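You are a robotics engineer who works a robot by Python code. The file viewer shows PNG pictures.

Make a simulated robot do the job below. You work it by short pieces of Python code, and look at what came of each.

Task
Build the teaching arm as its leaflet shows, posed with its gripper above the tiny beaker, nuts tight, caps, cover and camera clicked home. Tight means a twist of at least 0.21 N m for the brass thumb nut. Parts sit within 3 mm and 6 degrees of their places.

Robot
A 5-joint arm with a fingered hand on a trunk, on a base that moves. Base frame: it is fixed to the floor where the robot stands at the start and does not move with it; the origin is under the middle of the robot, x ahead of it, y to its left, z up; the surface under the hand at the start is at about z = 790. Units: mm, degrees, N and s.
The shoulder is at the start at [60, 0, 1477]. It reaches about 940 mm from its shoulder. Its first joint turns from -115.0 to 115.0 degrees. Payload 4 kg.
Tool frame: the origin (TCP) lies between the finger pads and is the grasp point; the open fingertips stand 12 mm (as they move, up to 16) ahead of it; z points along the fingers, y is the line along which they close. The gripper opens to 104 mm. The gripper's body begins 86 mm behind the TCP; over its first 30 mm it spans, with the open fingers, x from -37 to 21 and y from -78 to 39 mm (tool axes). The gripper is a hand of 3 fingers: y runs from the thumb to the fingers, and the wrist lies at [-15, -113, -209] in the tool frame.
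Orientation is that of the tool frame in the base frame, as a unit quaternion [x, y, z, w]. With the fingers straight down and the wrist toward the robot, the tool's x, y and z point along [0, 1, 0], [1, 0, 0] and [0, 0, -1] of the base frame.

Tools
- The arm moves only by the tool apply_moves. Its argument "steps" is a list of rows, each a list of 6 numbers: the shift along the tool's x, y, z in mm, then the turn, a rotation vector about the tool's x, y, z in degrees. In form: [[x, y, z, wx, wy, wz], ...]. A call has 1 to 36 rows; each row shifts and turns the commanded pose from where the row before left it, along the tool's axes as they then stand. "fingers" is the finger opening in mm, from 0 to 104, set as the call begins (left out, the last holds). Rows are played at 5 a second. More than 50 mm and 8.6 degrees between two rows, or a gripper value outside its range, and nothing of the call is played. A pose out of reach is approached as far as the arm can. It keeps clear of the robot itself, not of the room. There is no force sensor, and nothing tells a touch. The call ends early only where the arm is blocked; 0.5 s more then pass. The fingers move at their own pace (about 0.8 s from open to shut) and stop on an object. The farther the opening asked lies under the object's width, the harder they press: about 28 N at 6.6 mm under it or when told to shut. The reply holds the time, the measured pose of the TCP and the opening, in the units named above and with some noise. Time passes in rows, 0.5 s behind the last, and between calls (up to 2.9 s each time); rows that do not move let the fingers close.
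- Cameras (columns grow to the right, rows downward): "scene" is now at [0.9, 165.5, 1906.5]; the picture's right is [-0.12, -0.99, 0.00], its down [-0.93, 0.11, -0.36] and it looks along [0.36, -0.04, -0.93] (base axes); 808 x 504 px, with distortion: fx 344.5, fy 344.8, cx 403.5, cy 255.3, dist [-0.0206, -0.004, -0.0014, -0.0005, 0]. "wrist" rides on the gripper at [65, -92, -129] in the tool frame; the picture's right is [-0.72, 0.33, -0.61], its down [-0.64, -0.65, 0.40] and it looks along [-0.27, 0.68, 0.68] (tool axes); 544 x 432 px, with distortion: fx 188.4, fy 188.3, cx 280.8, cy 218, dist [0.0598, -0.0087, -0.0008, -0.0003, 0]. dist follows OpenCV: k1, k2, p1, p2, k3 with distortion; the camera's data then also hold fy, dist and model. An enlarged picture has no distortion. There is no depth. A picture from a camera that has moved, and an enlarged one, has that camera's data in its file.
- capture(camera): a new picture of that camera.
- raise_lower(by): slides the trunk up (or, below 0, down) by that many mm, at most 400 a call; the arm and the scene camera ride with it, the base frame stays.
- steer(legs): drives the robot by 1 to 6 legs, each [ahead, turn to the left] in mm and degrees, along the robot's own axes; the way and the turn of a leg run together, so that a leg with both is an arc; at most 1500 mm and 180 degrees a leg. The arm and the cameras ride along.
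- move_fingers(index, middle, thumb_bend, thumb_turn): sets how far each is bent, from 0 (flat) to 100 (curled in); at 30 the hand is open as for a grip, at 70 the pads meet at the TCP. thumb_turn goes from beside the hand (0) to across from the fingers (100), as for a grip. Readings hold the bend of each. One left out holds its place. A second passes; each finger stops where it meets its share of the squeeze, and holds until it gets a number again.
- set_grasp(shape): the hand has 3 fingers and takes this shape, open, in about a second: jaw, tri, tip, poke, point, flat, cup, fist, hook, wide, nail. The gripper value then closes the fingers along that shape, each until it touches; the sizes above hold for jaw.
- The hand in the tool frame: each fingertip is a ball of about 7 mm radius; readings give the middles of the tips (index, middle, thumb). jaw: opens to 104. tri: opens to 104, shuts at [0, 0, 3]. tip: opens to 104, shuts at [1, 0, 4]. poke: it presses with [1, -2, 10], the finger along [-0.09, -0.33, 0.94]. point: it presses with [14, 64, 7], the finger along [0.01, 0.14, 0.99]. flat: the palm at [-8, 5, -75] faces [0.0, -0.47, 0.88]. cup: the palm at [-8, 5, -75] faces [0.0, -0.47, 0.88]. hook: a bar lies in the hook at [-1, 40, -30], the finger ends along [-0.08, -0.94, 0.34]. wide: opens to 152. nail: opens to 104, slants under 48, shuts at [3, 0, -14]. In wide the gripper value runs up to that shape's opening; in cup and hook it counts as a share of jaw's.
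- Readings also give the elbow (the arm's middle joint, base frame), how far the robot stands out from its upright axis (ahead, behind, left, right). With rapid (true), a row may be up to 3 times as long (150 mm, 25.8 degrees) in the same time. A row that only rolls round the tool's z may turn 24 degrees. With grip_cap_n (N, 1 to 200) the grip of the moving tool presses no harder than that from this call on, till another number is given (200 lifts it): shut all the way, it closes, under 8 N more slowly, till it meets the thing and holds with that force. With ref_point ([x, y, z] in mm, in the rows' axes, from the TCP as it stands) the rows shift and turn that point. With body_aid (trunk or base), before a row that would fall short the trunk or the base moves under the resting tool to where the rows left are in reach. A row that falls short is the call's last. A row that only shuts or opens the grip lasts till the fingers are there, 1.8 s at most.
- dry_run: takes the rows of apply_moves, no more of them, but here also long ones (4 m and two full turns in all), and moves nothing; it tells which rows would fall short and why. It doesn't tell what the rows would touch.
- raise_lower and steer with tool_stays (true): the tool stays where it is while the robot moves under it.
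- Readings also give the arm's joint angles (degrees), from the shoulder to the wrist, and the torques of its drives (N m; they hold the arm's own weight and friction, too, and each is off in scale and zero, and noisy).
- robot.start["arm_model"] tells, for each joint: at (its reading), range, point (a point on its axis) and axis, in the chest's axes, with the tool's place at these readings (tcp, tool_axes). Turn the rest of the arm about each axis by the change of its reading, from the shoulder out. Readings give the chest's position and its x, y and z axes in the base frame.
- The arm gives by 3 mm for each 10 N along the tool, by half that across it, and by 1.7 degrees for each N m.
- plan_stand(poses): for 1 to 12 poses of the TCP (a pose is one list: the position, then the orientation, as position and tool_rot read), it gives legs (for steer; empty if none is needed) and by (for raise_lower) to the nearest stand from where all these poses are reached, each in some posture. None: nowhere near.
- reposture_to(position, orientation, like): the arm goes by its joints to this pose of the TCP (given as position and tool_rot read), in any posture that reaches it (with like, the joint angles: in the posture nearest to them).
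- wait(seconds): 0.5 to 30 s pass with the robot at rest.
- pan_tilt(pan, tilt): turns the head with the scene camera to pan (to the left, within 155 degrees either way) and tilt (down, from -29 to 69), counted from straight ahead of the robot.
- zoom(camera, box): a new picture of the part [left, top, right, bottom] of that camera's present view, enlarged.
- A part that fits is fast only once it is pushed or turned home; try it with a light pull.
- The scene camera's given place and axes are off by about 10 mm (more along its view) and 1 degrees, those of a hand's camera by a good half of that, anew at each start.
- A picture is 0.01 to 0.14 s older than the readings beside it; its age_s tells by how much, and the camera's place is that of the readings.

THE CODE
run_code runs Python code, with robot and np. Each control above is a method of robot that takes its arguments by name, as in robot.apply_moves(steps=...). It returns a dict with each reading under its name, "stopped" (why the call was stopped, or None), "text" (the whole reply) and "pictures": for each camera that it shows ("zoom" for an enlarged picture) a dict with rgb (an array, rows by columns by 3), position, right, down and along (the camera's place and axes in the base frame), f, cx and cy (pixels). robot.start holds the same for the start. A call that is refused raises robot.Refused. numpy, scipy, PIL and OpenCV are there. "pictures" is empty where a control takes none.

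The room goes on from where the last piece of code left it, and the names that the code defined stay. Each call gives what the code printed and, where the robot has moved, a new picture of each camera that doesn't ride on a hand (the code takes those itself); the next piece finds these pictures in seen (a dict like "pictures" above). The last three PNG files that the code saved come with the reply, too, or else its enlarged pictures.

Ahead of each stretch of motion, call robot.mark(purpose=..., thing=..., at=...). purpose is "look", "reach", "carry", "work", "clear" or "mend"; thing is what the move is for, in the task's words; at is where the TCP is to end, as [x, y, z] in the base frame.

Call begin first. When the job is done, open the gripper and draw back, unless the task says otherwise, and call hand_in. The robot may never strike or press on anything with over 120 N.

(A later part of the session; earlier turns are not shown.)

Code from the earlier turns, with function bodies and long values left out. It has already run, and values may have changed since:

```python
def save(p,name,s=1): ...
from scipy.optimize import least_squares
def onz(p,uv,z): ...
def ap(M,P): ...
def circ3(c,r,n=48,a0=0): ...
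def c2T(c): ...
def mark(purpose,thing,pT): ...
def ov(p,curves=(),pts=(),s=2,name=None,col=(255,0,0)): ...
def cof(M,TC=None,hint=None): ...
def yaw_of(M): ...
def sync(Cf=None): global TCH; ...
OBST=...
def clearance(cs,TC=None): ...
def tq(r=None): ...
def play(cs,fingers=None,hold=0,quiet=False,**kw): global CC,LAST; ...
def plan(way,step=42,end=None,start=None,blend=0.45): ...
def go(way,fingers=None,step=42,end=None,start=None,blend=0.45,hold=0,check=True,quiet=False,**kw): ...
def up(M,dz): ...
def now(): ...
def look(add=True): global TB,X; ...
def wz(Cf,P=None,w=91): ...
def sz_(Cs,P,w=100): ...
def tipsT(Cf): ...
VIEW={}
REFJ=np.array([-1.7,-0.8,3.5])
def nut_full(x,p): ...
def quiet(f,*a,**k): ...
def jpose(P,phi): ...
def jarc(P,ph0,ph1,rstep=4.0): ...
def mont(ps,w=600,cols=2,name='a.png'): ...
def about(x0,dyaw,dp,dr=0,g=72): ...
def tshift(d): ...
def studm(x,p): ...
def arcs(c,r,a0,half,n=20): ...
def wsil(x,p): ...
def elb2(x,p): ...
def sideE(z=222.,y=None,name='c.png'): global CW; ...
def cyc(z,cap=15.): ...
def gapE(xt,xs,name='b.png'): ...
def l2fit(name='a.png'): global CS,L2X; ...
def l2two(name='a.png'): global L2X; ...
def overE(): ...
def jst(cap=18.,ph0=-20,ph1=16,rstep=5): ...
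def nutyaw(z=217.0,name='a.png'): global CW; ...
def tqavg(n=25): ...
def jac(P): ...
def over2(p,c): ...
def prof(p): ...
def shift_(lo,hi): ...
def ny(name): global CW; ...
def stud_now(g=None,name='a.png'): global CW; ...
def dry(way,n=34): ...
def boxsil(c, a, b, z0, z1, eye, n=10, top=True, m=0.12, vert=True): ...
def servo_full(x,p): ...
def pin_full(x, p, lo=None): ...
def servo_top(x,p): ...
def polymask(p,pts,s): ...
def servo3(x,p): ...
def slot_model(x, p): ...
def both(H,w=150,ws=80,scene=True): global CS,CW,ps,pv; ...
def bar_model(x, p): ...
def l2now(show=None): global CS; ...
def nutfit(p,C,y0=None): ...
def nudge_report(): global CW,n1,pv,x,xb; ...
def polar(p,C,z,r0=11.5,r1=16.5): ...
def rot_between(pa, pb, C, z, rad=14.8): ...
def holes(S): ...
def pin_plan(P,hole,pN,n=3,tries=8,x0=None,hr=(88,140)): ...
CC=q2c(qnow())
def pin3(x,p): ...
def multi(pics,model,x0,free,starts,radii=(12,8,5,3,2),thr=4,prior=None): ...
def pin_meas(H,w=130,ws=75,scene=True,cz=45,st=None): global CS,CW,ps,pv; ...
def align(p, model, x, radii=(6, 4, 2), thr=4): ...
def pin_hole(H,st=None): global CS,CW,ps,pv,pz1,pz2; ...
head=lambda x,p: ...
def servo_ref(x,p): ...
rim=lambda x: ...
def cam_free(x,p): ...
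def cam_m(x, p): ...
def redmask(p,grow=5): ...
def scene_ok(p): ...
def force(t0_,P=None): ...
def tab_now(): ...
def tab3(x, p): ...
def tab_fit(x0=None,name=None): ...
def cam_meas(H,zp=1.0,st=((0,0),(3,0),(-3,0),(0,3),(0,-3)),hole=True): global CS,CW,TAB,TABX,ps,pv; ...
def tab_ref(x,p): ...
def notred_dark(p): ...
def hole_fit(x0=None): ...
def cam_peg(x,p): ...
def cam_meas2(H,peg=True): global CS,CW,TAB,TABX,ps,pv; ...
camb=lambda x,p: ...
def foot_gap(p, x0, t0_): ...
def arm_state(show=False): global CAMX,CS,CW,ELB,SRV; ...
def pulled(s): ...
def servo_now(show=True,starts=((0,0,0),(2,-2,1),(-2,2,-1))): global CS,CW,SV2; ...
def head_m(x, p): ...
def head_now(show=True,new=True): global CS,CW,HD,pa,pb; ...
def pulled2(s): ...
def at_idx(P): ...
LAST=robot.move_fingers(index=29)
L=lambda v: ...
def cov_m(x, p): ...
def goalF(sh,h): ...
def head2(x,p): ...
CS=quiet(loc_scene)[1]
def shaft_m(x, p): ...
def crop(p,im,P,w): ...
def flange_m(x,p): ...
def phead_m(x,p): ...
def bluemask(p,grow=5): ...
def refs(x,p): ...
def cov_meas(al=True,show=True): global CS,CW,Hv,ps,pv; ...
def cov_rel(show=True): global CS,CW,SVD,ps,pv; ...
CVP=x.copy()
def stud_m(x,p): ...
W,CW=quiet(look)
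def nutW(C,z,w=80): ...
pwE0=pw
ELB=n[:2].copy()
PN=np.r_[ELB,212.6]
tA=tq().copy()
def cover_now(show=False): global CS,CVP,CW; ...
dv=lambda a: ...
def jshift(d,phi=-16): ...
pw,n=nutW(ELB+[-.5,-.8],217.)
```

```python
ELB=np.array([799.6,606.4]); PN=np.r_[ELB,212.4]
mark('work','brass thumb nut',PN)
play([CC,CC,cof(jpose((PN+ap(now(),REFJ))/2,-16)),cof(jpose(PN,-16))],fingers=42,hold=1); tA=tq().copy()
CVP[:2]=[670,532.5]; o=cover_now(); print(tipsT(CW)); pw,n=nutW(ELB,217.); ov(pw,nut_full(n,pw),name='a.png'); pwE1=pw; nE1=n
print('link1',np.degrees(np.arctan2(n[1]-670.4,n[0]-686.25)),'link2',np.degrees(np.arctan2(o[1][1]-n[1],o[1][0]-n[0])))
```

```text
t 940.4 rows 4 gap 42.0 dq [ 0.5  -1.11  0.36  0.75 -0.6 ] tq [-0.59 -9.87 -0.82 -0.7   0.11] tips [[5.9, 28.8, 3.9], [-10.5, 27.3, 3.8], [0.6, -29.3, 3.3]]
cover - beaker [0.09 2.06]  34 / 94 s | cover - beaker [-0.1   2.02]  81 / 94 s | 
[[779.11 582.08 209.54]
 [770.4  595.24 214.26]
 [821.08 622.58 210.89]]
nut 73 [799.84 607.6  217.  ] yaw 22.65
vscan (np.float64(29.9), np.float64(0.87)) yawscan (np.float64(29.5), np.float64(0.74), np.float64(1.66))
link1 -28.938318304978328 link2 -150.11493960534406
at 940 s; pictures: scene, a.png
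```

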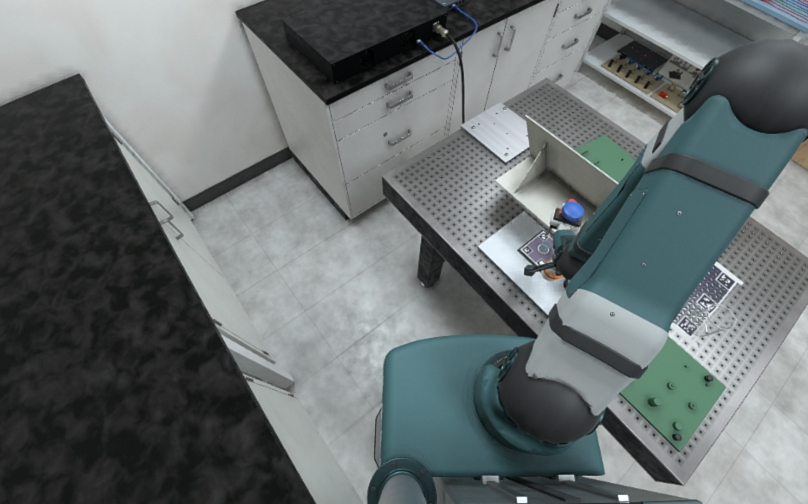

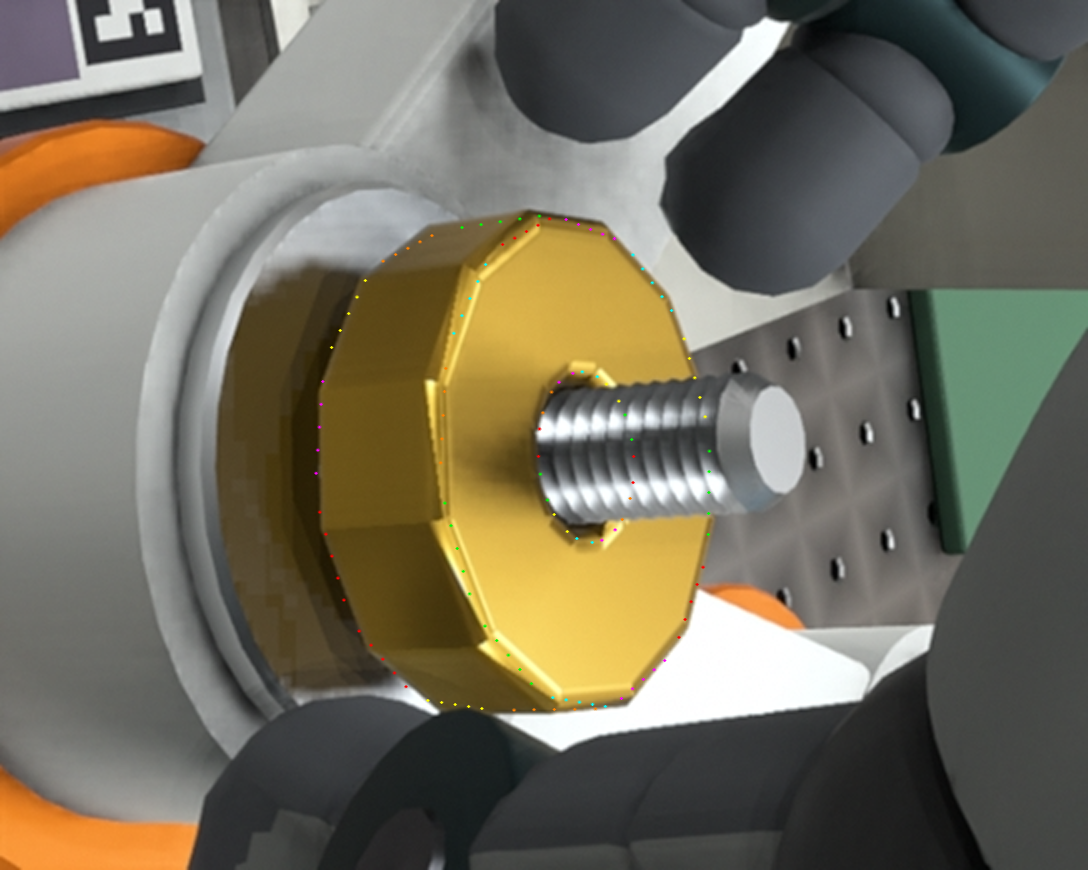

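```python
ELB=n[:2].copy(); PN=np.r_[ELB,212.2]
def wr(t_ref,P,sig=(0.6,0.7,0.6,0.12,0.05)):
    J=jac(P); M=now(); y=M[:3,1].copy(); y[2]=0; y/=np.linalg.norm(y); xx=np.cross([0,0,1],y)
    B=np.zeros((6,6)); B[:3,0]=xx; B[:3,1]=y; B[2,2]=1; B[5,3]=1; B[3:,4]=y; B[3:,5]=xx
    A=(J@B)/np.array(sig)[:,None]; pr=np.diag(1/np.array([30,30,30,1,0.12,0.12])); A=np.vstack([A,pr]); b=np.r_[(tq()-t_ref)/np.array(sig),np.zeros(6)]
    w=np.linalg.lstsq(A,b,rcond=None)[0]; sd=np.sqrt(np.diag(np.linalg.inv(A.T@A))); print('on nut: F(left,fwd,up)',w[:3].round(1),'Mz %.2f +- %.2f'%(w[3],sd[3]),'dtau',tq()-t_ref)
tR=np.array([-0.2,-9.6,-0.85,-0.75,0.09])
play([CC,cof(jpose(PN,-16))],fingers=14,hold=1,grip_cap_n=17.,quiet=True); print(LAST['fingertips'],LAST['finger_gap']); wr(tR,PN); h0=yaw_of(now())
play(jarc(PN,-16,0,rstep=4)); wr(tR,PN); print('hand turned %.1f'%((h0-yaw_of(now()))%360))
o=cover_now(); print(tipsT(CW)); pw,n=nutW(ELB,217.); ov(pw,[],name='a.png')
```

```text
[[6.2, 17.4, 3.1], [-10.6, 18.1, 3.1], [0.3, -19.2, 1.7]] 25.8
on nut: F(left,fwd,up) [-0.4  2.1  0.9] Mz -0.01 +- 0.13 dtau [-0.12 -0.55 -0.95 -0.64  0.01]
t 943.3 rows 8 gap 21.4 dq [ 0.11 -0.91  0.25  0.76 -0.6 ] tq [  2.41 -10.27  -1.75  -0.95   0.26] tips [[6.3, 14.8, 3.0], [-11.2, 16.8, 2.2], [-2.9, -17.7, 2.3]]
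on nut: F(left,fwd,up) [-5.4  1.2  0.1] Mz -0.45 +- 0.12 dtau [ 2.61 -0.67 -0.9  -0.2   0.17]
hand turned 22.3
cover - beaker [-0.55  2.85]  62 / 94 s | cover - beaker [-0.74  2.78]  78 / 94 s | 
[[787.87 592.91 212.22]
 [780.78 609.02 213.22]
 [816.18 611.35 212.52]]
nut 43 [799.26 607.11 217.  ] yaw 0.82
vscan (np.float64(18.1), np.float64(0.45)) yawscan (np.float64(3.0), np.float64(0.84), np.float64(0.98))
at 943 s; pictures: scene, a.png
```

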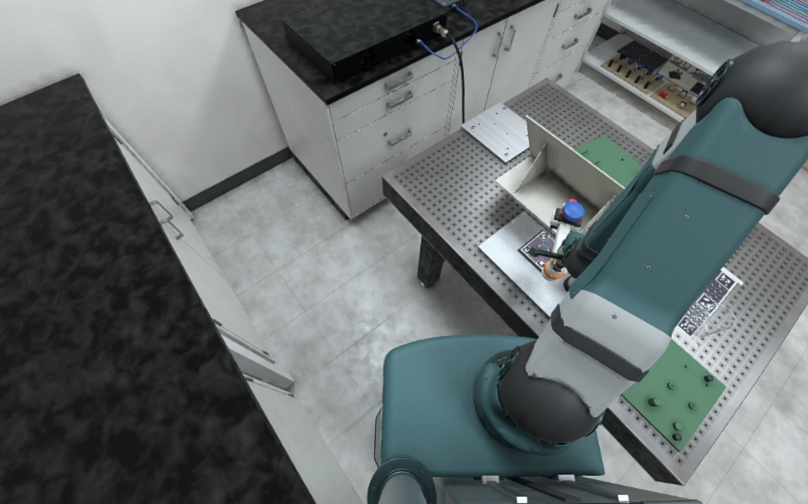

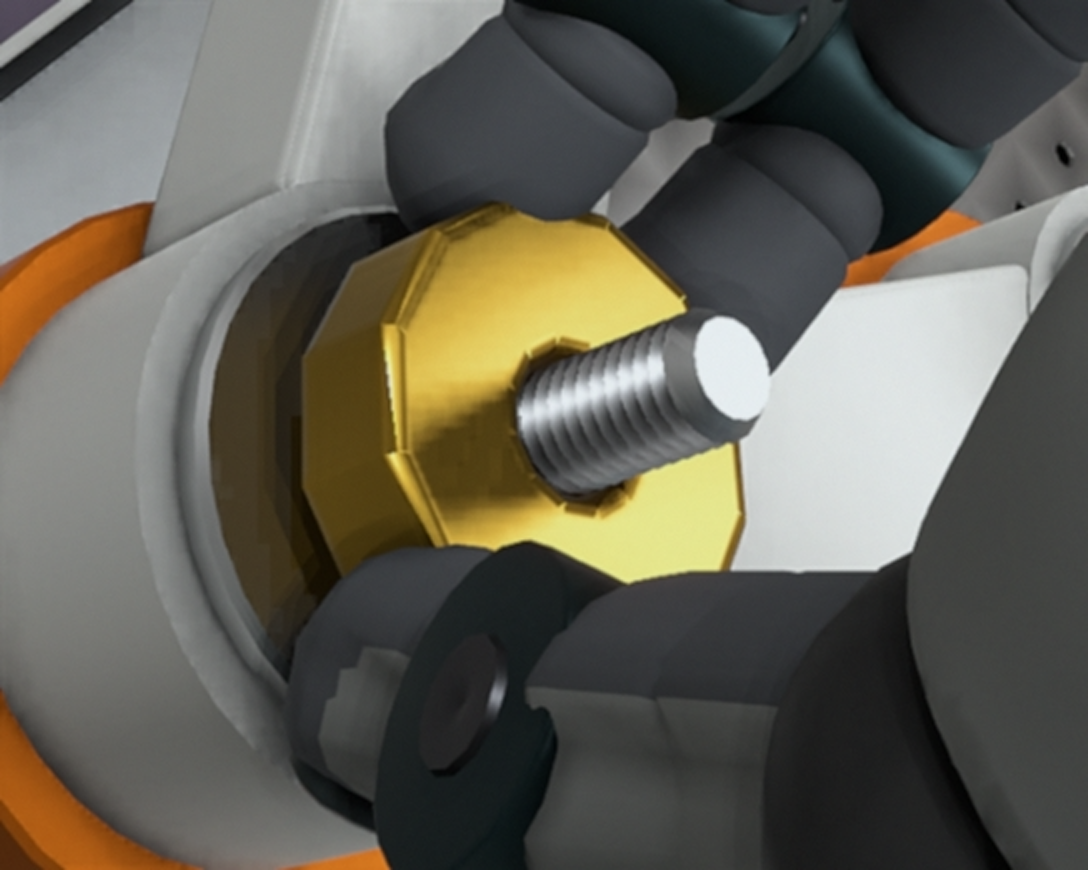

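```python
def corners(p,uv,C,z=216.7,s=2):
    P=onz(p,(np.array(uv,float)+.5)/s-.5,z)[:,:2]; 
    f=lambda v: np.hypot(*(P-v[:2]).T)-14.9
    c=least_squares(f,C[:2]).x; a=np.degrees(np.arctan2(*(P-c).T[::-1])); print('centre',c,'yaw',(a%30).round(1))
corners(pw,[(387,327),(390,455),(432,228),(505,205),(609,222),(687,303),(746,515)],ELB)
corners(pwE1,[(432,383),(438,520),(467,268),(530,210),(604,221),(670,300),(487,642),(556,708),(630,703),(686,622)],ELB)
corners(pwE0,[(426,357),(426,487),(466,256),(536,204),(611,221),(677,299),(466,603),(536,672),(614,670),(677,598)],ELB)
```

```text
centre [800.15 607.85] yaw [28.3 28.  28.5  3.4 28.8 28.9  3.1]
centre [799.84 607.39] yaw [ 1.9  1.2  2.1  2.5  1.6 28.3  1.9  0.9  0.3  1.7]
centre [801.41 609.81] yaw [28.6 28.6 30.  29.3 28.8 24.9 28.3 28.1 28.  29.8]
at 943 s; pictures: none, as the robot has not moved
```

```python
PN=np.r_[ELB+[0.3,0.3],211.8]
play(jarc(PN,0,10,rstep=4)); wr(tR,PN); print('hand turned %.1f'%((h0-yaw_of(now()))%360))
o=cover_now(); print(tipsT(CW)); pw=wz(CW,np.r_[ELB,214],80); ov(pw,[],name='a.png')
```

```text
t 944.8 rows 6 gap 20.1 dq [ 0.17 -0.92  0.22  0.72 -1.01] tq [  0.6  -10.45  -2.15  -1.28   0.45] tips [[6.5, 16.2, 4.3], [-10.7, 14.7, 2.7], [0.1, -17.5, 3.0]]
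on nut: F(left,fwd,up) [-0.2  2.4  0.4] Mz -0.43 +- 0.12 dtau [ 0.8  -0.85 -1.3  -0.53  0.36]
hand turned 36.8
cover - beaker [-0.94  3.64]  71 / 94 s | cover - beaker [-1.32  3.4 ]  78 / 94 s | 
[[782.49 599.13 212.64]
 [783.05 616.41 211.43]
 [815.8  607.42 212.26]]
at 945 s; pictures: scene, a.png
```

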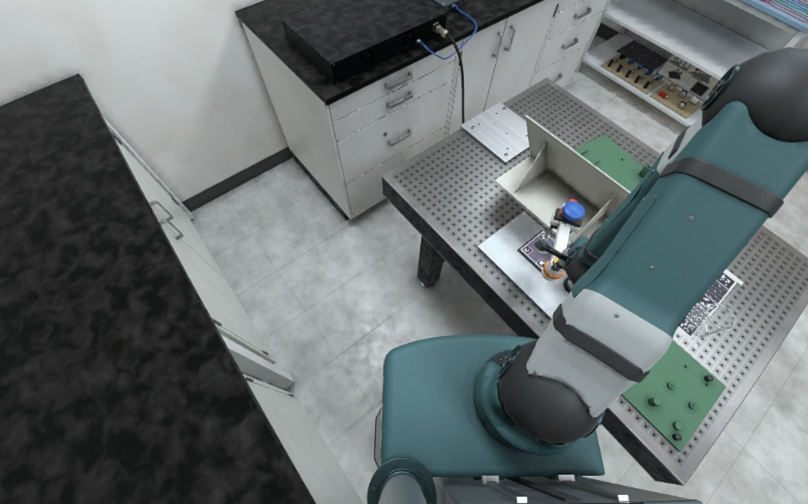

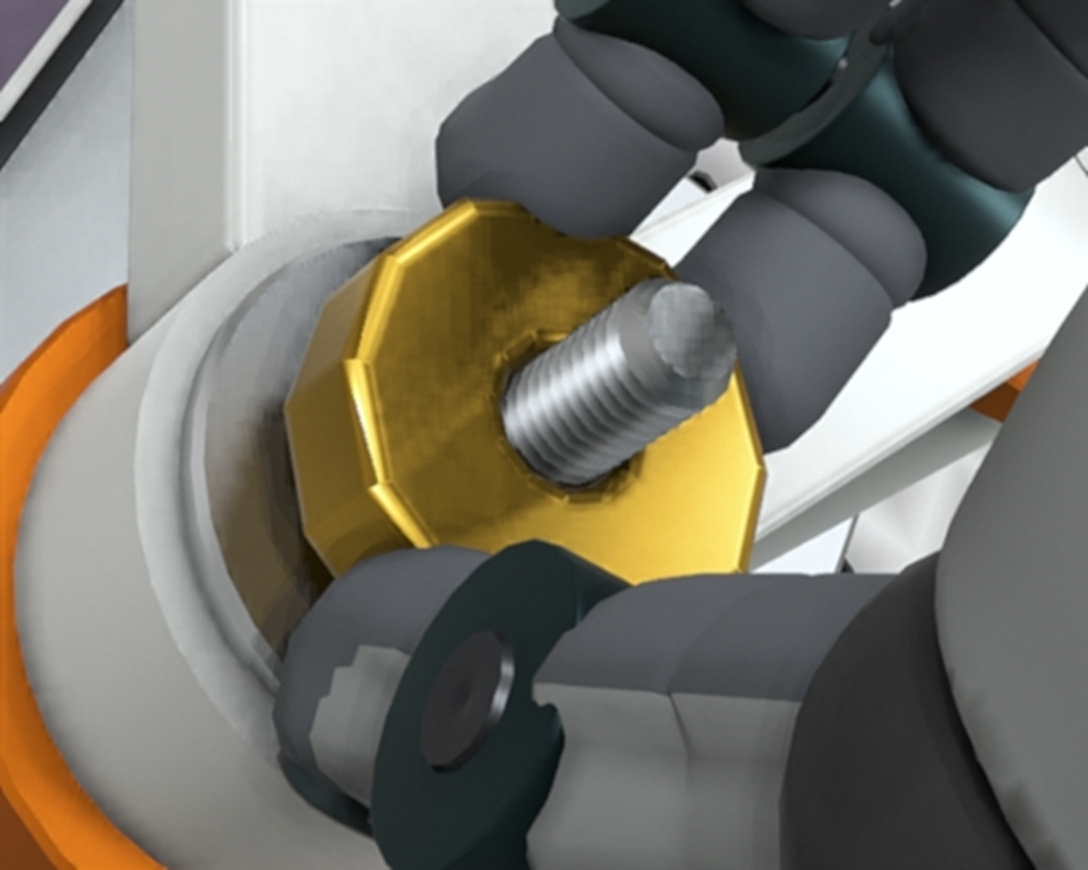

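```python
corners(pw,[(350,362),(376,488),(385,258),(468,198),(672,264),(765,470)],ELB)
mark('clear','brass thumb nut',PN+[0,0,46])
play([CC,CC,CC]+[cof(tshift([0,0,z_])) for z_ in (6,26,46)],fingers=44,quiet=True); print(LAST['bend'])
CVP[:2]=[668.6,533.5]; o=cover_now(True); pw,n=nutW(ELB,217.); ov(pw,nut_full(n,pw),name='a.png')
print('link1',np.degrees(np.arctan2(n[1]-670.4,n[0]-686.25)),'link2',np.degrees(np.arctan2(o[1][1]-n[1],o[1][0]-n[0])))
```

```text
centre [799.6  607.55] yaw [23.9 23.6 24.5 23.5 22.2 24.4]
[54.0, 53.0, 53.0, 100.0]
cover - beaker [-1.53  3.86]  76 / 94 s | cover - beaker [-1.76  3.69]  80 / 94 s | 
nut 85 [799.64 606.88 217.  ] yaw 24.85
vscan (np.float64(23.8), np.float64(0.49)) yawscan (np.float64(24.5), np.float64(0.03), np.float64(1.8))
link1 -29.257578470911337 link2 -151.179806709155
at 947 s; pictures: scene, b.png, a.png
```

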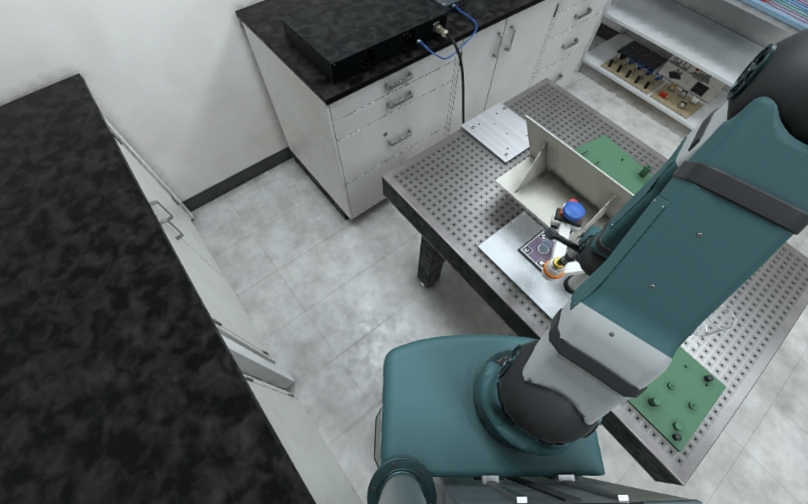

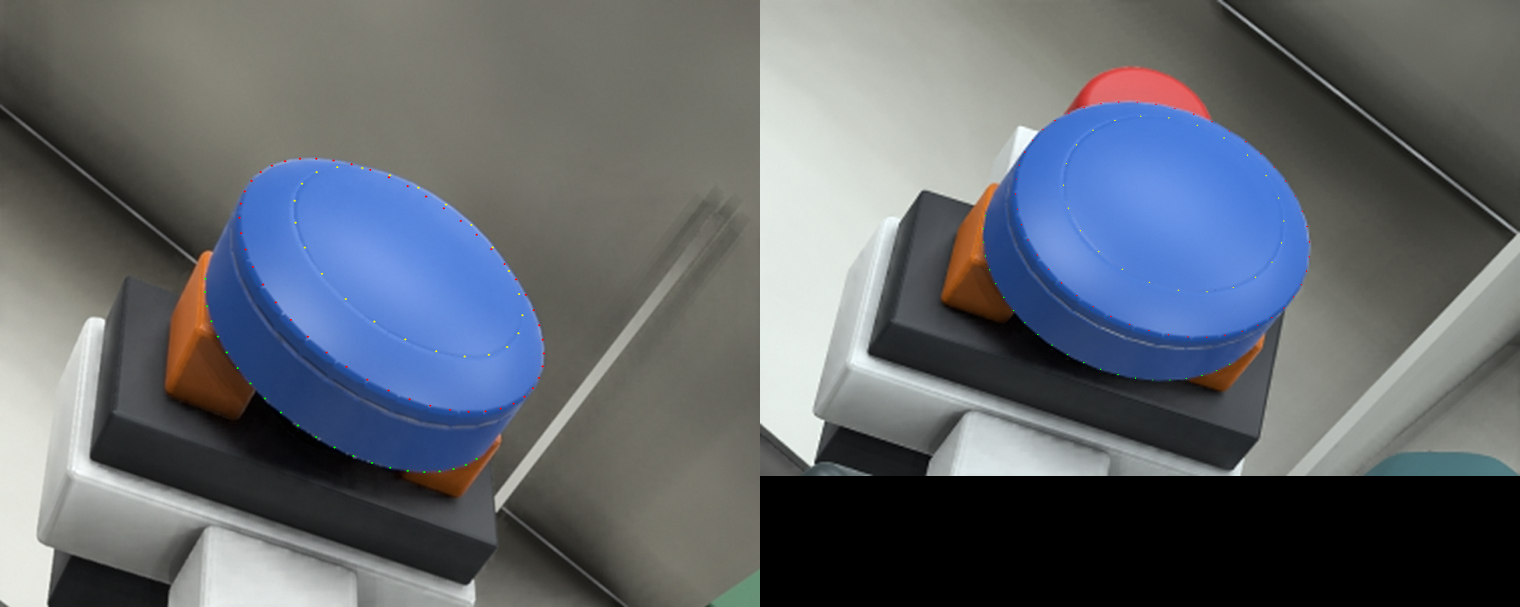

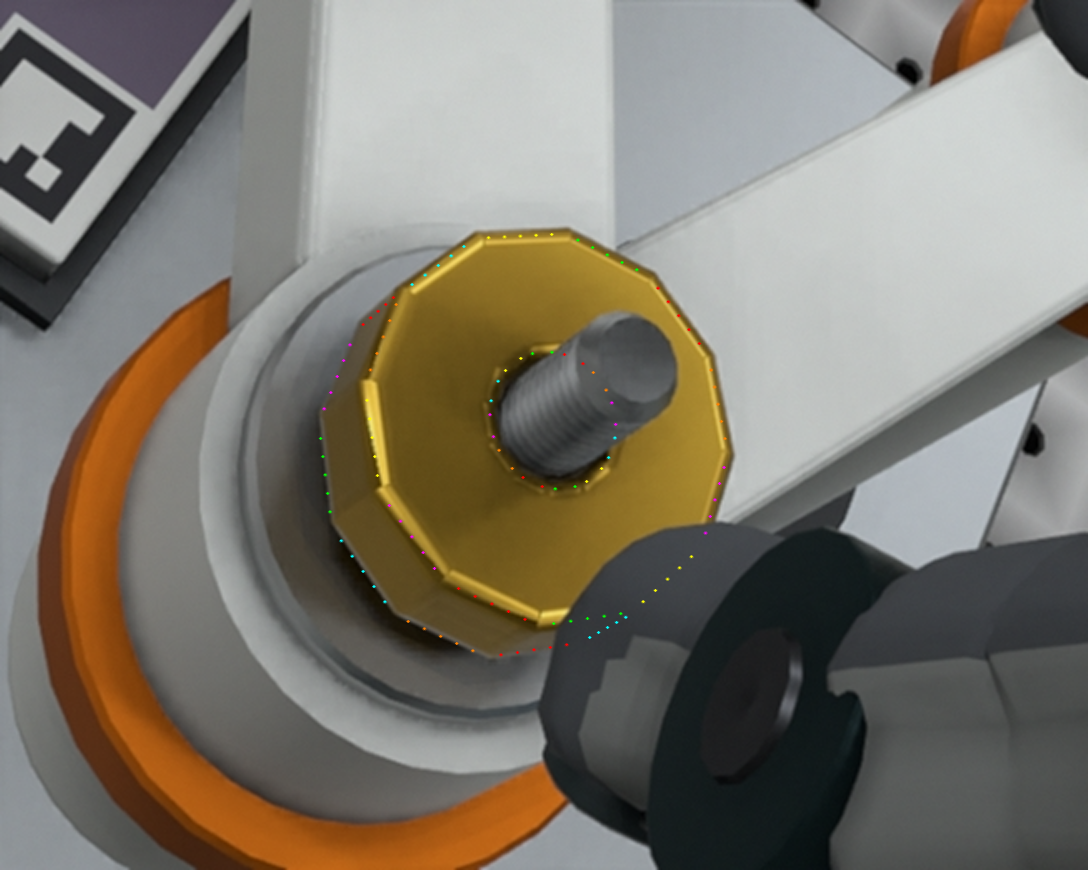

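```python
ELB=n[:2].copy(); POSTn=np.array([686.25,670.4]); a1=np.degrees(np.arctan2(ELB[1]-670.4,ELB[0]-686.25))
WT=POSTn-55.5*dv(a1)[:2]; print(WT)
OBST['estud']=np.vstack([circ3(np.r_[ELB,z_],r_,12) for z_,r_ in ((230,4),(217,15),(201,21))])
WPTS=np.vstack([circ3(np.r_[WT,z_],17,36) for z_ in (180,186,192,198)])
def finger_pts(gap):
    h=gap/2+7; out=[]
    for x_ in (6,-11): out+=[([x_,h,3.5],7),([x_,h+4,-2.5],7.5),([x_,h+8,-8.5],7.8),([x_,h+16,-20],8.5),([x_,h+24,-32],9)]
    out+=[([0,-h,2.5],7.5),([0,-h-8,-10],10),([0,-h-24,-34],11)]
    return out
def fclear(M,gap,P): return min(np.linalg.norm(P-ap(M,c),axis=1).min()-r for c,r in finger_pts(gap))
PN=np.r_[POSTn,185.0]
for ph in (-22,-16,-8,0,4,8): M=jpose(PN,ph); print(ph,'yaw %.0f'%yaw_of(M),[round(fclear(M,g,WPTS),1) for g in (20,36,42)],clearance([cof(M)]))
Mn=jpose(PN,-20); cs=plan([up(Mn,62),up(Mn,18)],step=40,end=10); print(clearance(cs)); print(np.array([(TCH@c2T(c))[:3,3] for c in cs]).round().tolist())
```

```text
[637.83 697.52]
-22 yaw 215 [np.float64(18.0), np.float64(17.5), np.float64(17.6)] {'post': (30, 'palm'), 'link1': (50, 'palm'), 'link2': (58, 'palm'), 'servo': (50, 'palm'), 'estud': (46, 'cam')}
-16 yaw 208 [np.float64(15.7), np.float64(14.1), np.float64(13.7)] {'leaflet': (118, 'palm'), 'post': (29, 'palm'), 'link1': (45, 'palm'), 'link2': (66, 'palm'), 'servo': (56, 'palm'), 'estud': (51, 'cam')}
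-8 yaw 197 [np.float64(10.3), np.float64(8.4), np.float64(7.9)] {'leaflet': (111, 'palm'), 'post': (29, 'palm'), 'link1': (39, 'palm'), 'link2': (75, 'palm'), 'servo': (66, 'palm'), 'estud': (61, 'cam')}
0 yaw 186 [np.float64(5.4), np.float64(0.9), np.float64(-0.4)] {'leaflet': (109, 'palm'), 'post': (29, 'palm'), 'link1': (35, 'palm'), 'link2': (86, 'palm'), 'servo': (78, 'palm'), 'estud': (72, 'cam')}
4 yaw 180 [np.float64(3.1), np.float64(-2.0), np.float64(-3.6)] {'leaflet': (110, 'palm'), 'post': (29, 'palm'), 'link1': (33, 'palm'), 'link2': (91, 'palm'), 'servo': (84, 'palm'), 'estud': (77, 'cam')}
8 yaw 175 [np.float64(1.6), np.float64(-3.7), np.float64(-5.1)] {'leaflet': (113, 'palm'), 'post': (29, 'palm'), 'link1': (32, 'palm'), 'link2': (92, 'palm'), 'servo': (90, 'palm'), 'estud': (82, 'wrist')}
{'post': (46, 'palm'), 'link1': (62, 'palm'), 'link2': (73, 'palm'), 'servo': (57, 'palm'), 'estud': (64, 'cam')}
[[798.0, 610.0, 263.0], [786.0, 615.0, 260.0], [769.0, 623.0, 257.0], [750.0, 632.0, 255.0], [731.0, 642.0, 253.0], [712.0, 653.0, 251.0], [692.0, 665.0, 248.0], [687.0, 668.0, 222.0], [687.0, 668.0, 206.0]]
at 947 s; pictures: none, as the robot has not moved
```

```python
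Mn=jpose(PN,-24); mark('reach','brass thumb nut',PN)
go([up(Mn,62),up(Mn,18)],step=40,end=10,hold=1)
W,CW=quiet(look); print(tipsT(CW))
pw,n=nutW(POSTn,189.7); ov(pw,nut_full(n,pw),name='a.png'); pwM0=pw
```

```text
clear {'post': (46, 'palm'), 'link1': (65, 'palm'), 'link2': (68, 'palm'), 'servo': (54, 'palm'), 'estud': (60, 'cam')}
t 949.3 rows 10 gap 44.0 dq [ 0.43 -0.59  0.03  0.4  -0.62] tq [ -0.49 -11.47  -1.55  -0.85   0.16] tips [[6.1, 28.5, 4.1], [-12.2, 28.5, 3.6], [0.1, -29.9, 3.9]]
[[666.11 646.2  198.47]
 [656.36 659.42 206.55]
 [709.67 685.52 200.25]]
nut 79 [686.8  670.29 189.7 ] yaw 1.50
vscan (np.float64(0.2), np.float64(0.82)) yawscan (np.float64(3.5), np.float64(0.68), np.float64(1.77))
at 949 s; pictures: scene, a.png
```

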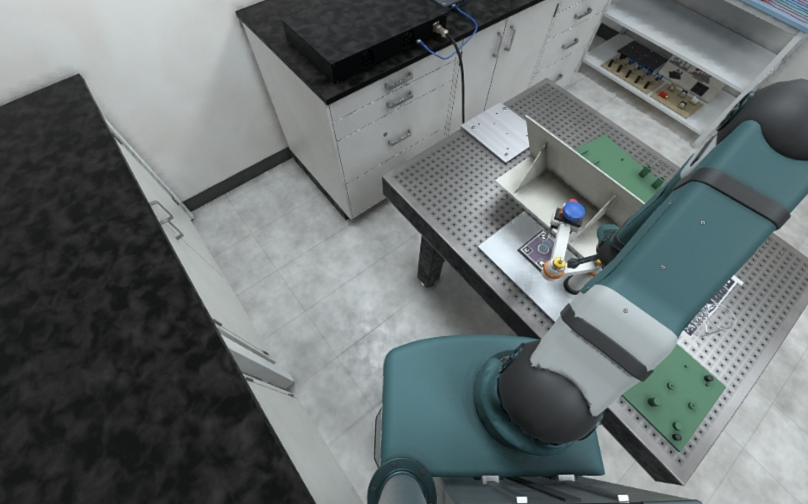

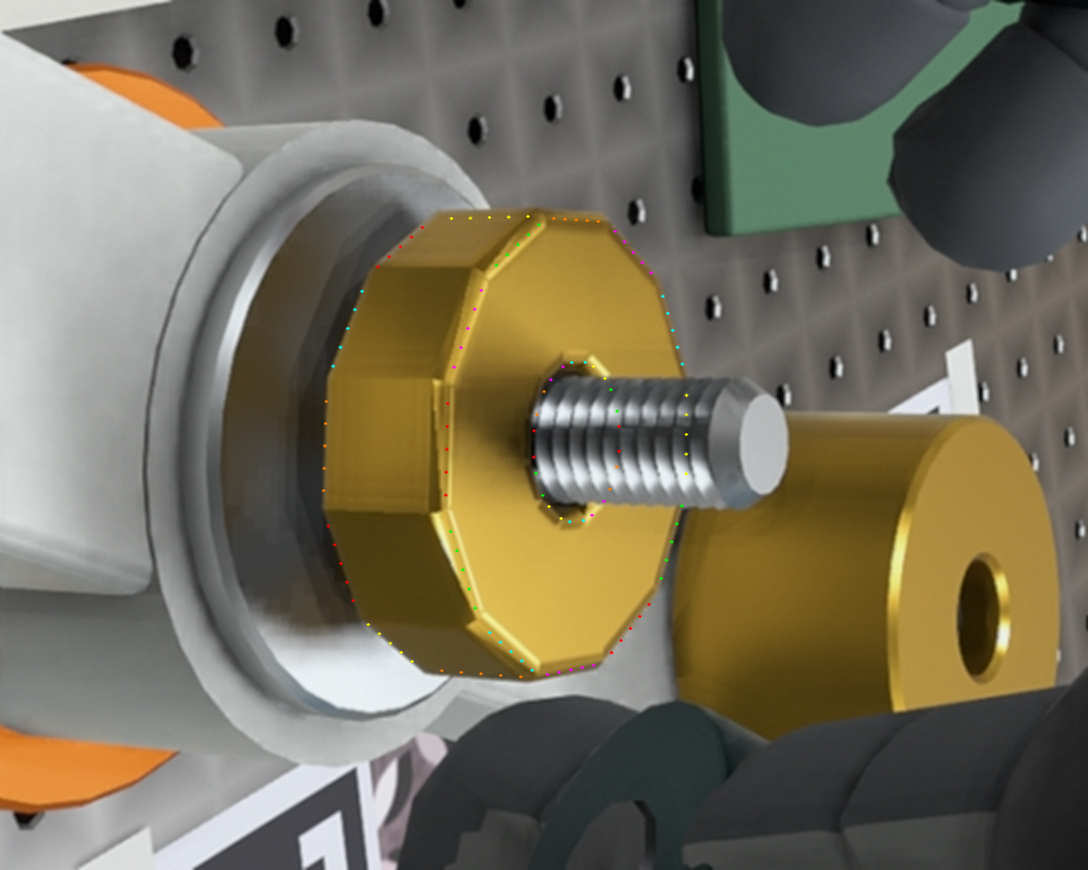

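```python
corners(pw,[(434,380),(433,513),(470,268),(540,208),(605,214),(664,283),(470,622),(533,680),(602,665),(660,590)],POSTn,189.4)
PN=np.r_[686.5,670.4,185.6]
go([jpose(PN,-19)],step=10,end=5,quiet=True); tR=np.array([-0.2,-11.3,-1.2,-0.8,0.1]); print(tq())
mark('work','brass thumb nut',PN)
play([CC],fingers=14,hold=2,grip_cap_n=17.,quiet=True); print(LAST['fingertips'],LAST['finger_gap']); wr(tR,PN); h0=yaw_of(now())
play(jarc(PN+[0,0,-0.6],-19,-2,rstep=4)); wr(tR,PN); print('hand turned %.1f'%((h0-yaw_of(now()))%360))
o=cover_now(); print(tipsT(CW)); pw=wz(CW,np.r_[POSTn,187],80); ov(pw,[],name='a.png')
```

```text
centre [687.11 669.95] yaw [ 2.2  1.7  3.8  1.2  1.2 27.4  1.3  1.9  2.3  3.7]
[  0.22 -11.25  -2.21  -0.68   0.15]
[[6.4, 17.3, 3.0], [-11.6, 19.7, 3.8], [-0.2, -19.3, 2.0]] 26.6
on nut: F(left,fwd,up) [-0.5  1.1 -0. ] Mz 0.03 +- 0.13 dtau [-0.01 -0.87 -1.33 -0.09 -0.03]
t 953.7 rows 9 gap 21.4 dq [ 0.16 -0.71  0.25  0.31 -0.85] tq [ -0.9  -11.77  -2.8   -0.99   0.38] tips [[6.3, 17.5, 4.0], [-10.5, 17.4, 3.6], [-4.2, -18.9, 2.1]]
on nut: F(left,fwd,up) [ 1.9  2.2 -1.1] Mz -0.24 +- 0.12 dtau [-0.7  -0.47 -1.6  -0.19  0.28]
hand turned 22.5
cover - beaker [-2.21  3.18]  25 / 94 s | cover - beaker [-2.24  3.52]  79 / 94 s | 
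[[670.36 658.02 185.45]
 [667.77 674.58 186.65]
 [704.64 674.17 187.2 ]]
at 954 s; pictures: scene, a.png
```

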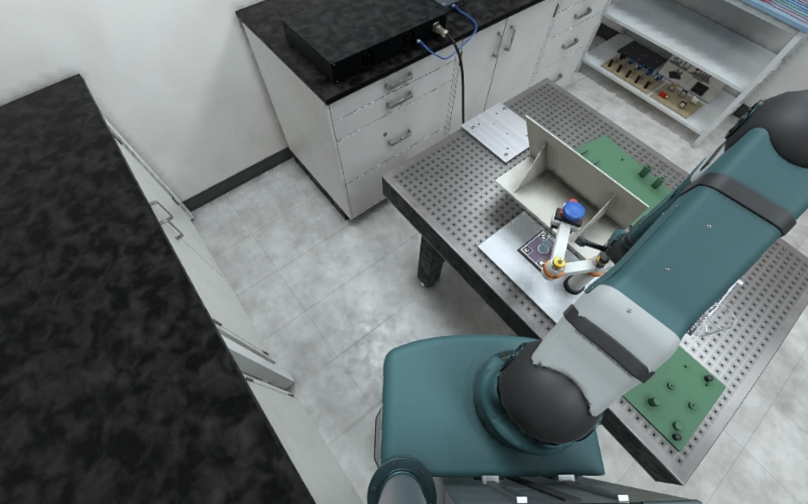

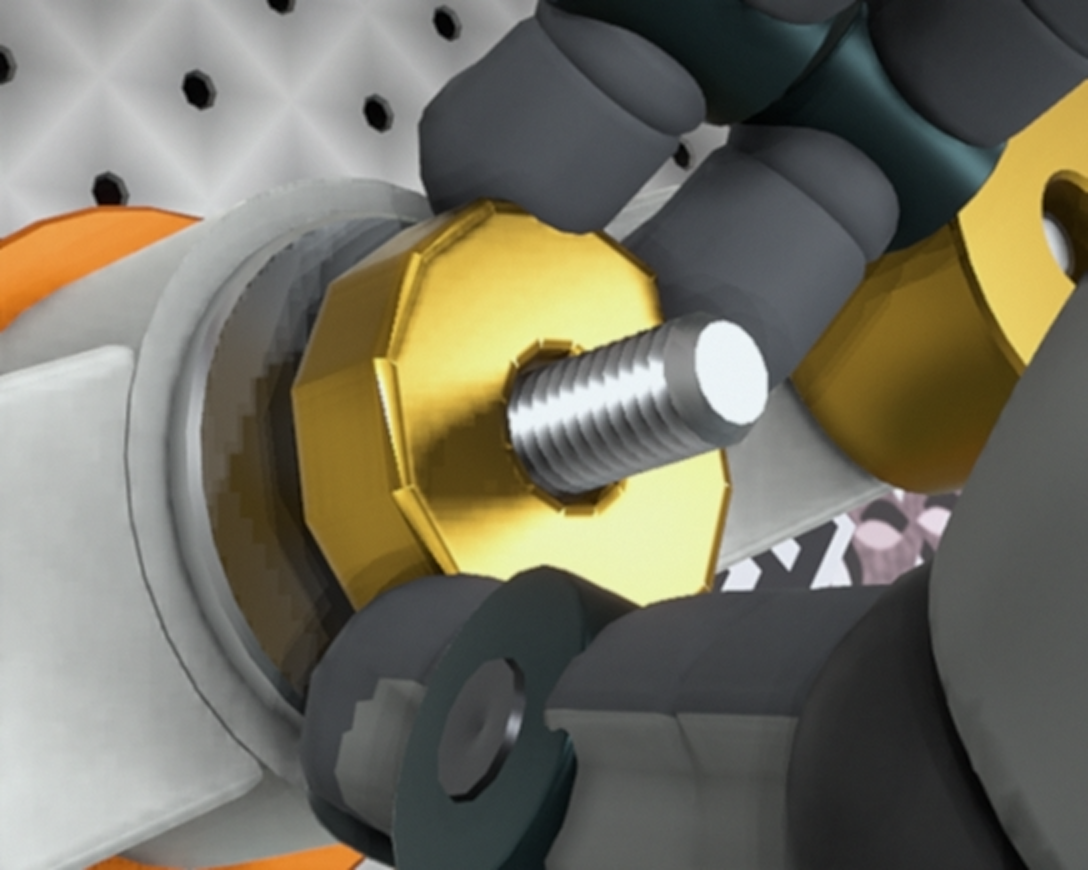

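```python
corners(pw,[(377,360),(396,490),(411,252),(490,197),(657,276),(731,487)],POSTn,189.4)
print(fclear(now(),21,WPTS),[round(fclear(jpose(PN,ph),20,WPTS),1) for ph in (2,5,8)])
```

```text
centre [686.72 669.96] yaw [ 0.1 29.6  0.4 28.6 29.3  1.7]
7.8831273719233215 [np.float64(4.5), np.float64(3.2), np.float64(2.2)]
at 954 s; pictures: none, as the robot has not moved
```

```python
PN2=PN+[0,0,-1.0]
play(jarc(PN2,-2,7,rstep=4),grip_cap_n=20.); wr(tR,PN); print('hand turned %.1f'%((h0-yaw_of(now()))%360))
o=cover_now(); print(tipsT(CW)); pw=wz(CW,np.r_[POSTn,187],80); ov(pw,[],name='a.png')
```

```text
t 954.9 rows 5 gap 20.3 dq [ 0.06 -0.84  0.21  0.69 -1.  ] tq [ -1.11 -11.46  -3.63  -1.45   0.6 ] tips [[6.1, 17.2, 4.0], [-10.8, 15.6, 3.1], [-3.0, -18.1, 2.6]]
on nut: F(left,fwd,up) [ 3.9  5.  -3.9] Mz -0.45 +- 0.12 dtau [-0.91 -0.16 -2.43 -0.65  0.5 ]
hand turned 35.4
cover - beaker [-1.95  4.05]  18 / 94 s | cover - beaker [-2.94  3.63]  79 / 94 s | 
[[668.82 663.99 185.55]
 [671.39 680.76 184.58]
 [704.6  671.09 185.27]]
at 955 s; pictures: scene, a.png
```

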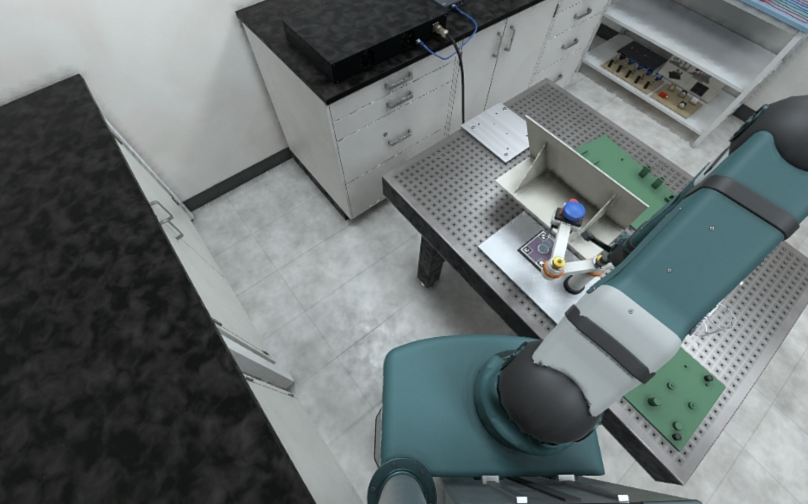

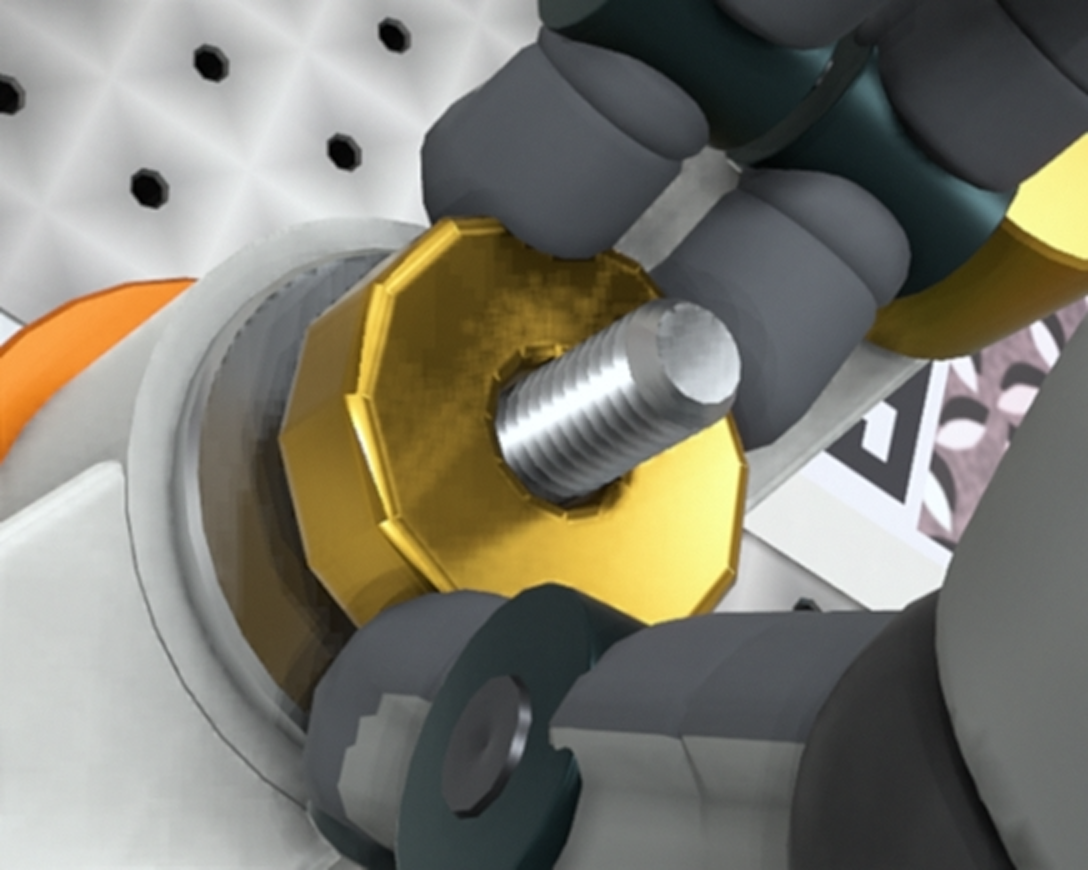

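```python
corners(pw,[(350,395),(382,525),(374,285),(452,216),(643,264),(748,462),(737,578)],POSTn,189.4)
mark('clear','brass thumb nut',PN+[0,0,70])
P_=ap(now(),REFJ)
play([CC]+[cof(jpose(P_+[0,0,z_],ph)) for z_,ph in ((0,3),(0,-1),(1,-4),(12,-5),(38,-5),(70,-5))],fingers=35,quiet=True); print(LAST['bend'],LAST['finger_gap'])
CVP[:2]=[666.6,534]; o=cover_now(True); pw,n=nutW(POSTn,189.7); ov(pw,nut_full(n,pw),name='a.png')
pE=sz_(CS,np.r_[ELB,215],24); nE=nutfit(pE,np.r_[ELB,217]); ELB=nE[:2].copy()
print('link1',np.degrees(np.arctan2(ELB[1]-670.4,ELB[0]-686.25)),'link2',np.degrees(np.arctan2(o[1][1]-ELB[1],o[1][0]-ELB[0])))
```

```text
centre [687.11 670.1 ] yaw [22.6 22.9 23.3 21.2 22.1 25.  23.5]
[57.0, 57.0, 57.0, 100.0] 34.8
cover - beaker [-3.15  3.28]  71 / 94 s | cover - beaker [-3.03  3.7 ]  80 / 94 s | 
nut 89 [686.61 669.92 189.7 ] yaw 28.32
vscan (np.float64(24.4), np.float64(0.7)) yawscan (np.float64(24.0), np.float64(0.08), np.float64(1.77))
nut 92 [799.12 605.49 217.  ] yaw 27.55
link1 -29.90041278343008 link2 -151.77912065803514
at 957 s; pictures: scene, b.png, a.png
```

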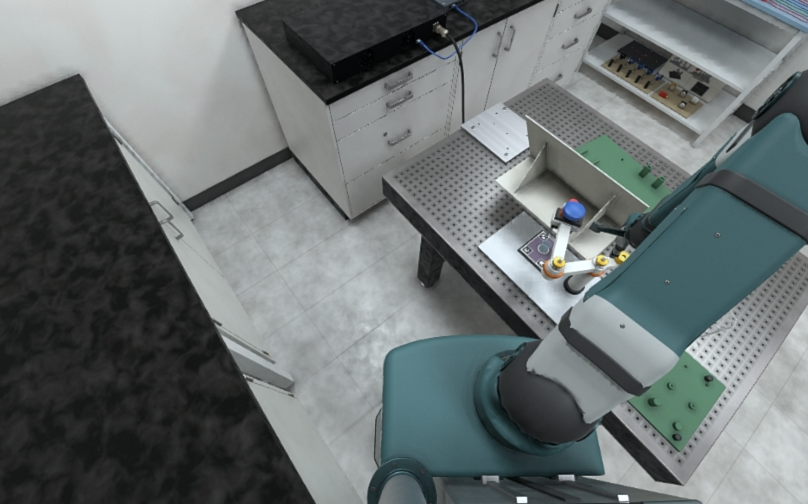

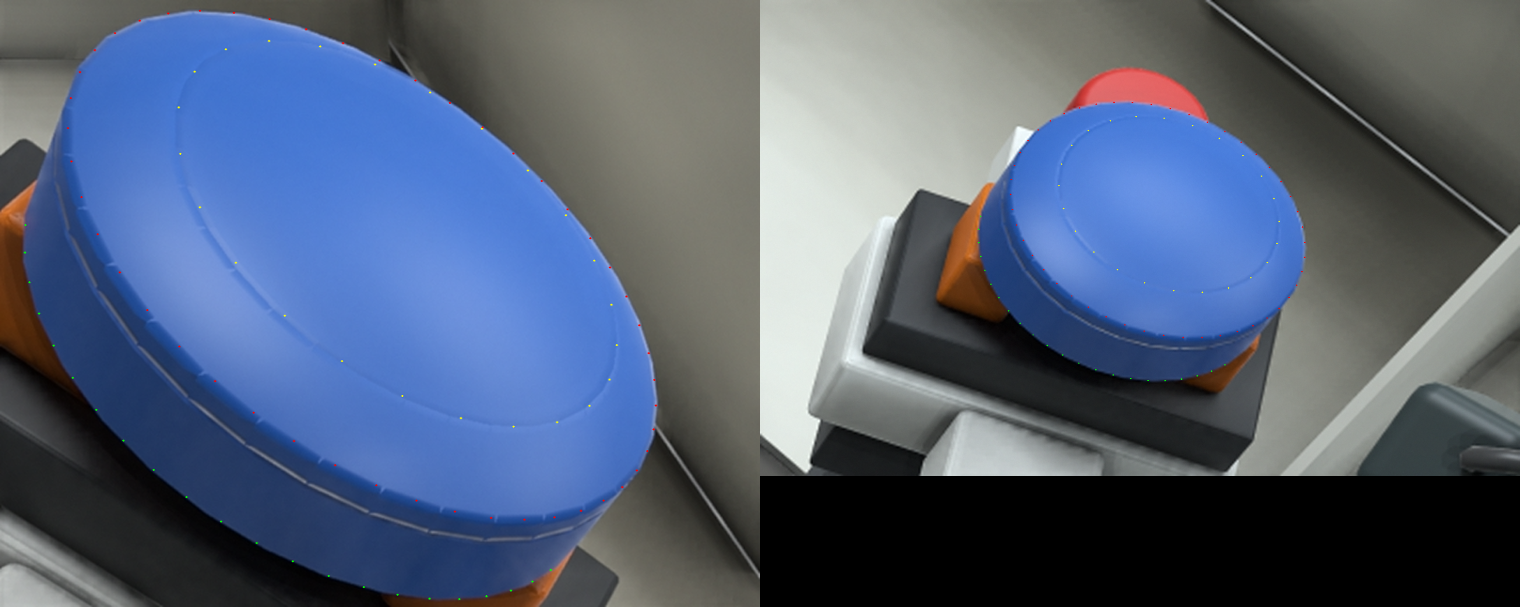

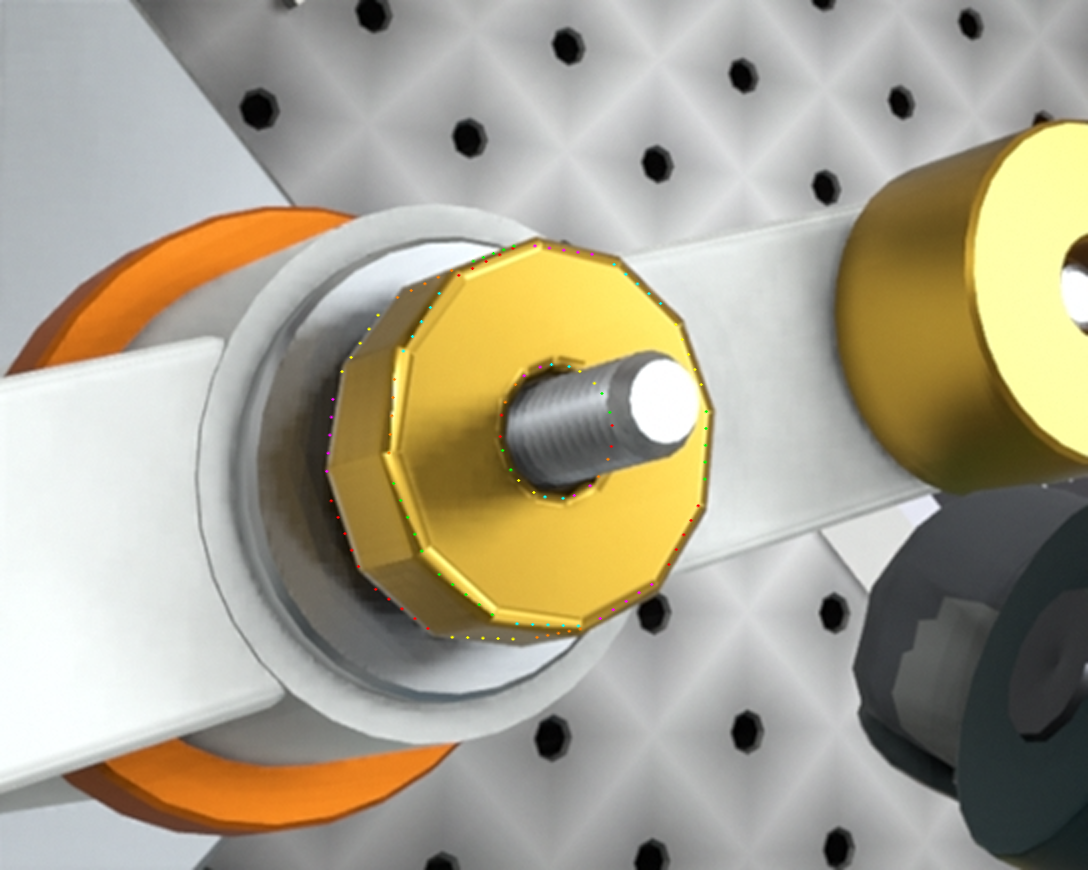

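```python
CAPS=[np.array([805.4,1101.6,21.]),np.array([608.8,1078.8,21.6])]
pcs=[sz_(CS,c-[0,0,6],16) for c in CAPS]; pws=[wz(CW,c-[0,0,6],30) for c in CAPS]
print([np.round(p['position']) for p in VIEW['capsC']])
mont(list(VIEW['capsC'])+pcs+[sz_(CS,[705,1020,10],150)],w=640)
```

```text
[array([955., 270., 969.]), array([566., 638., 437.])]
at 957 s; pictures: a.png
```

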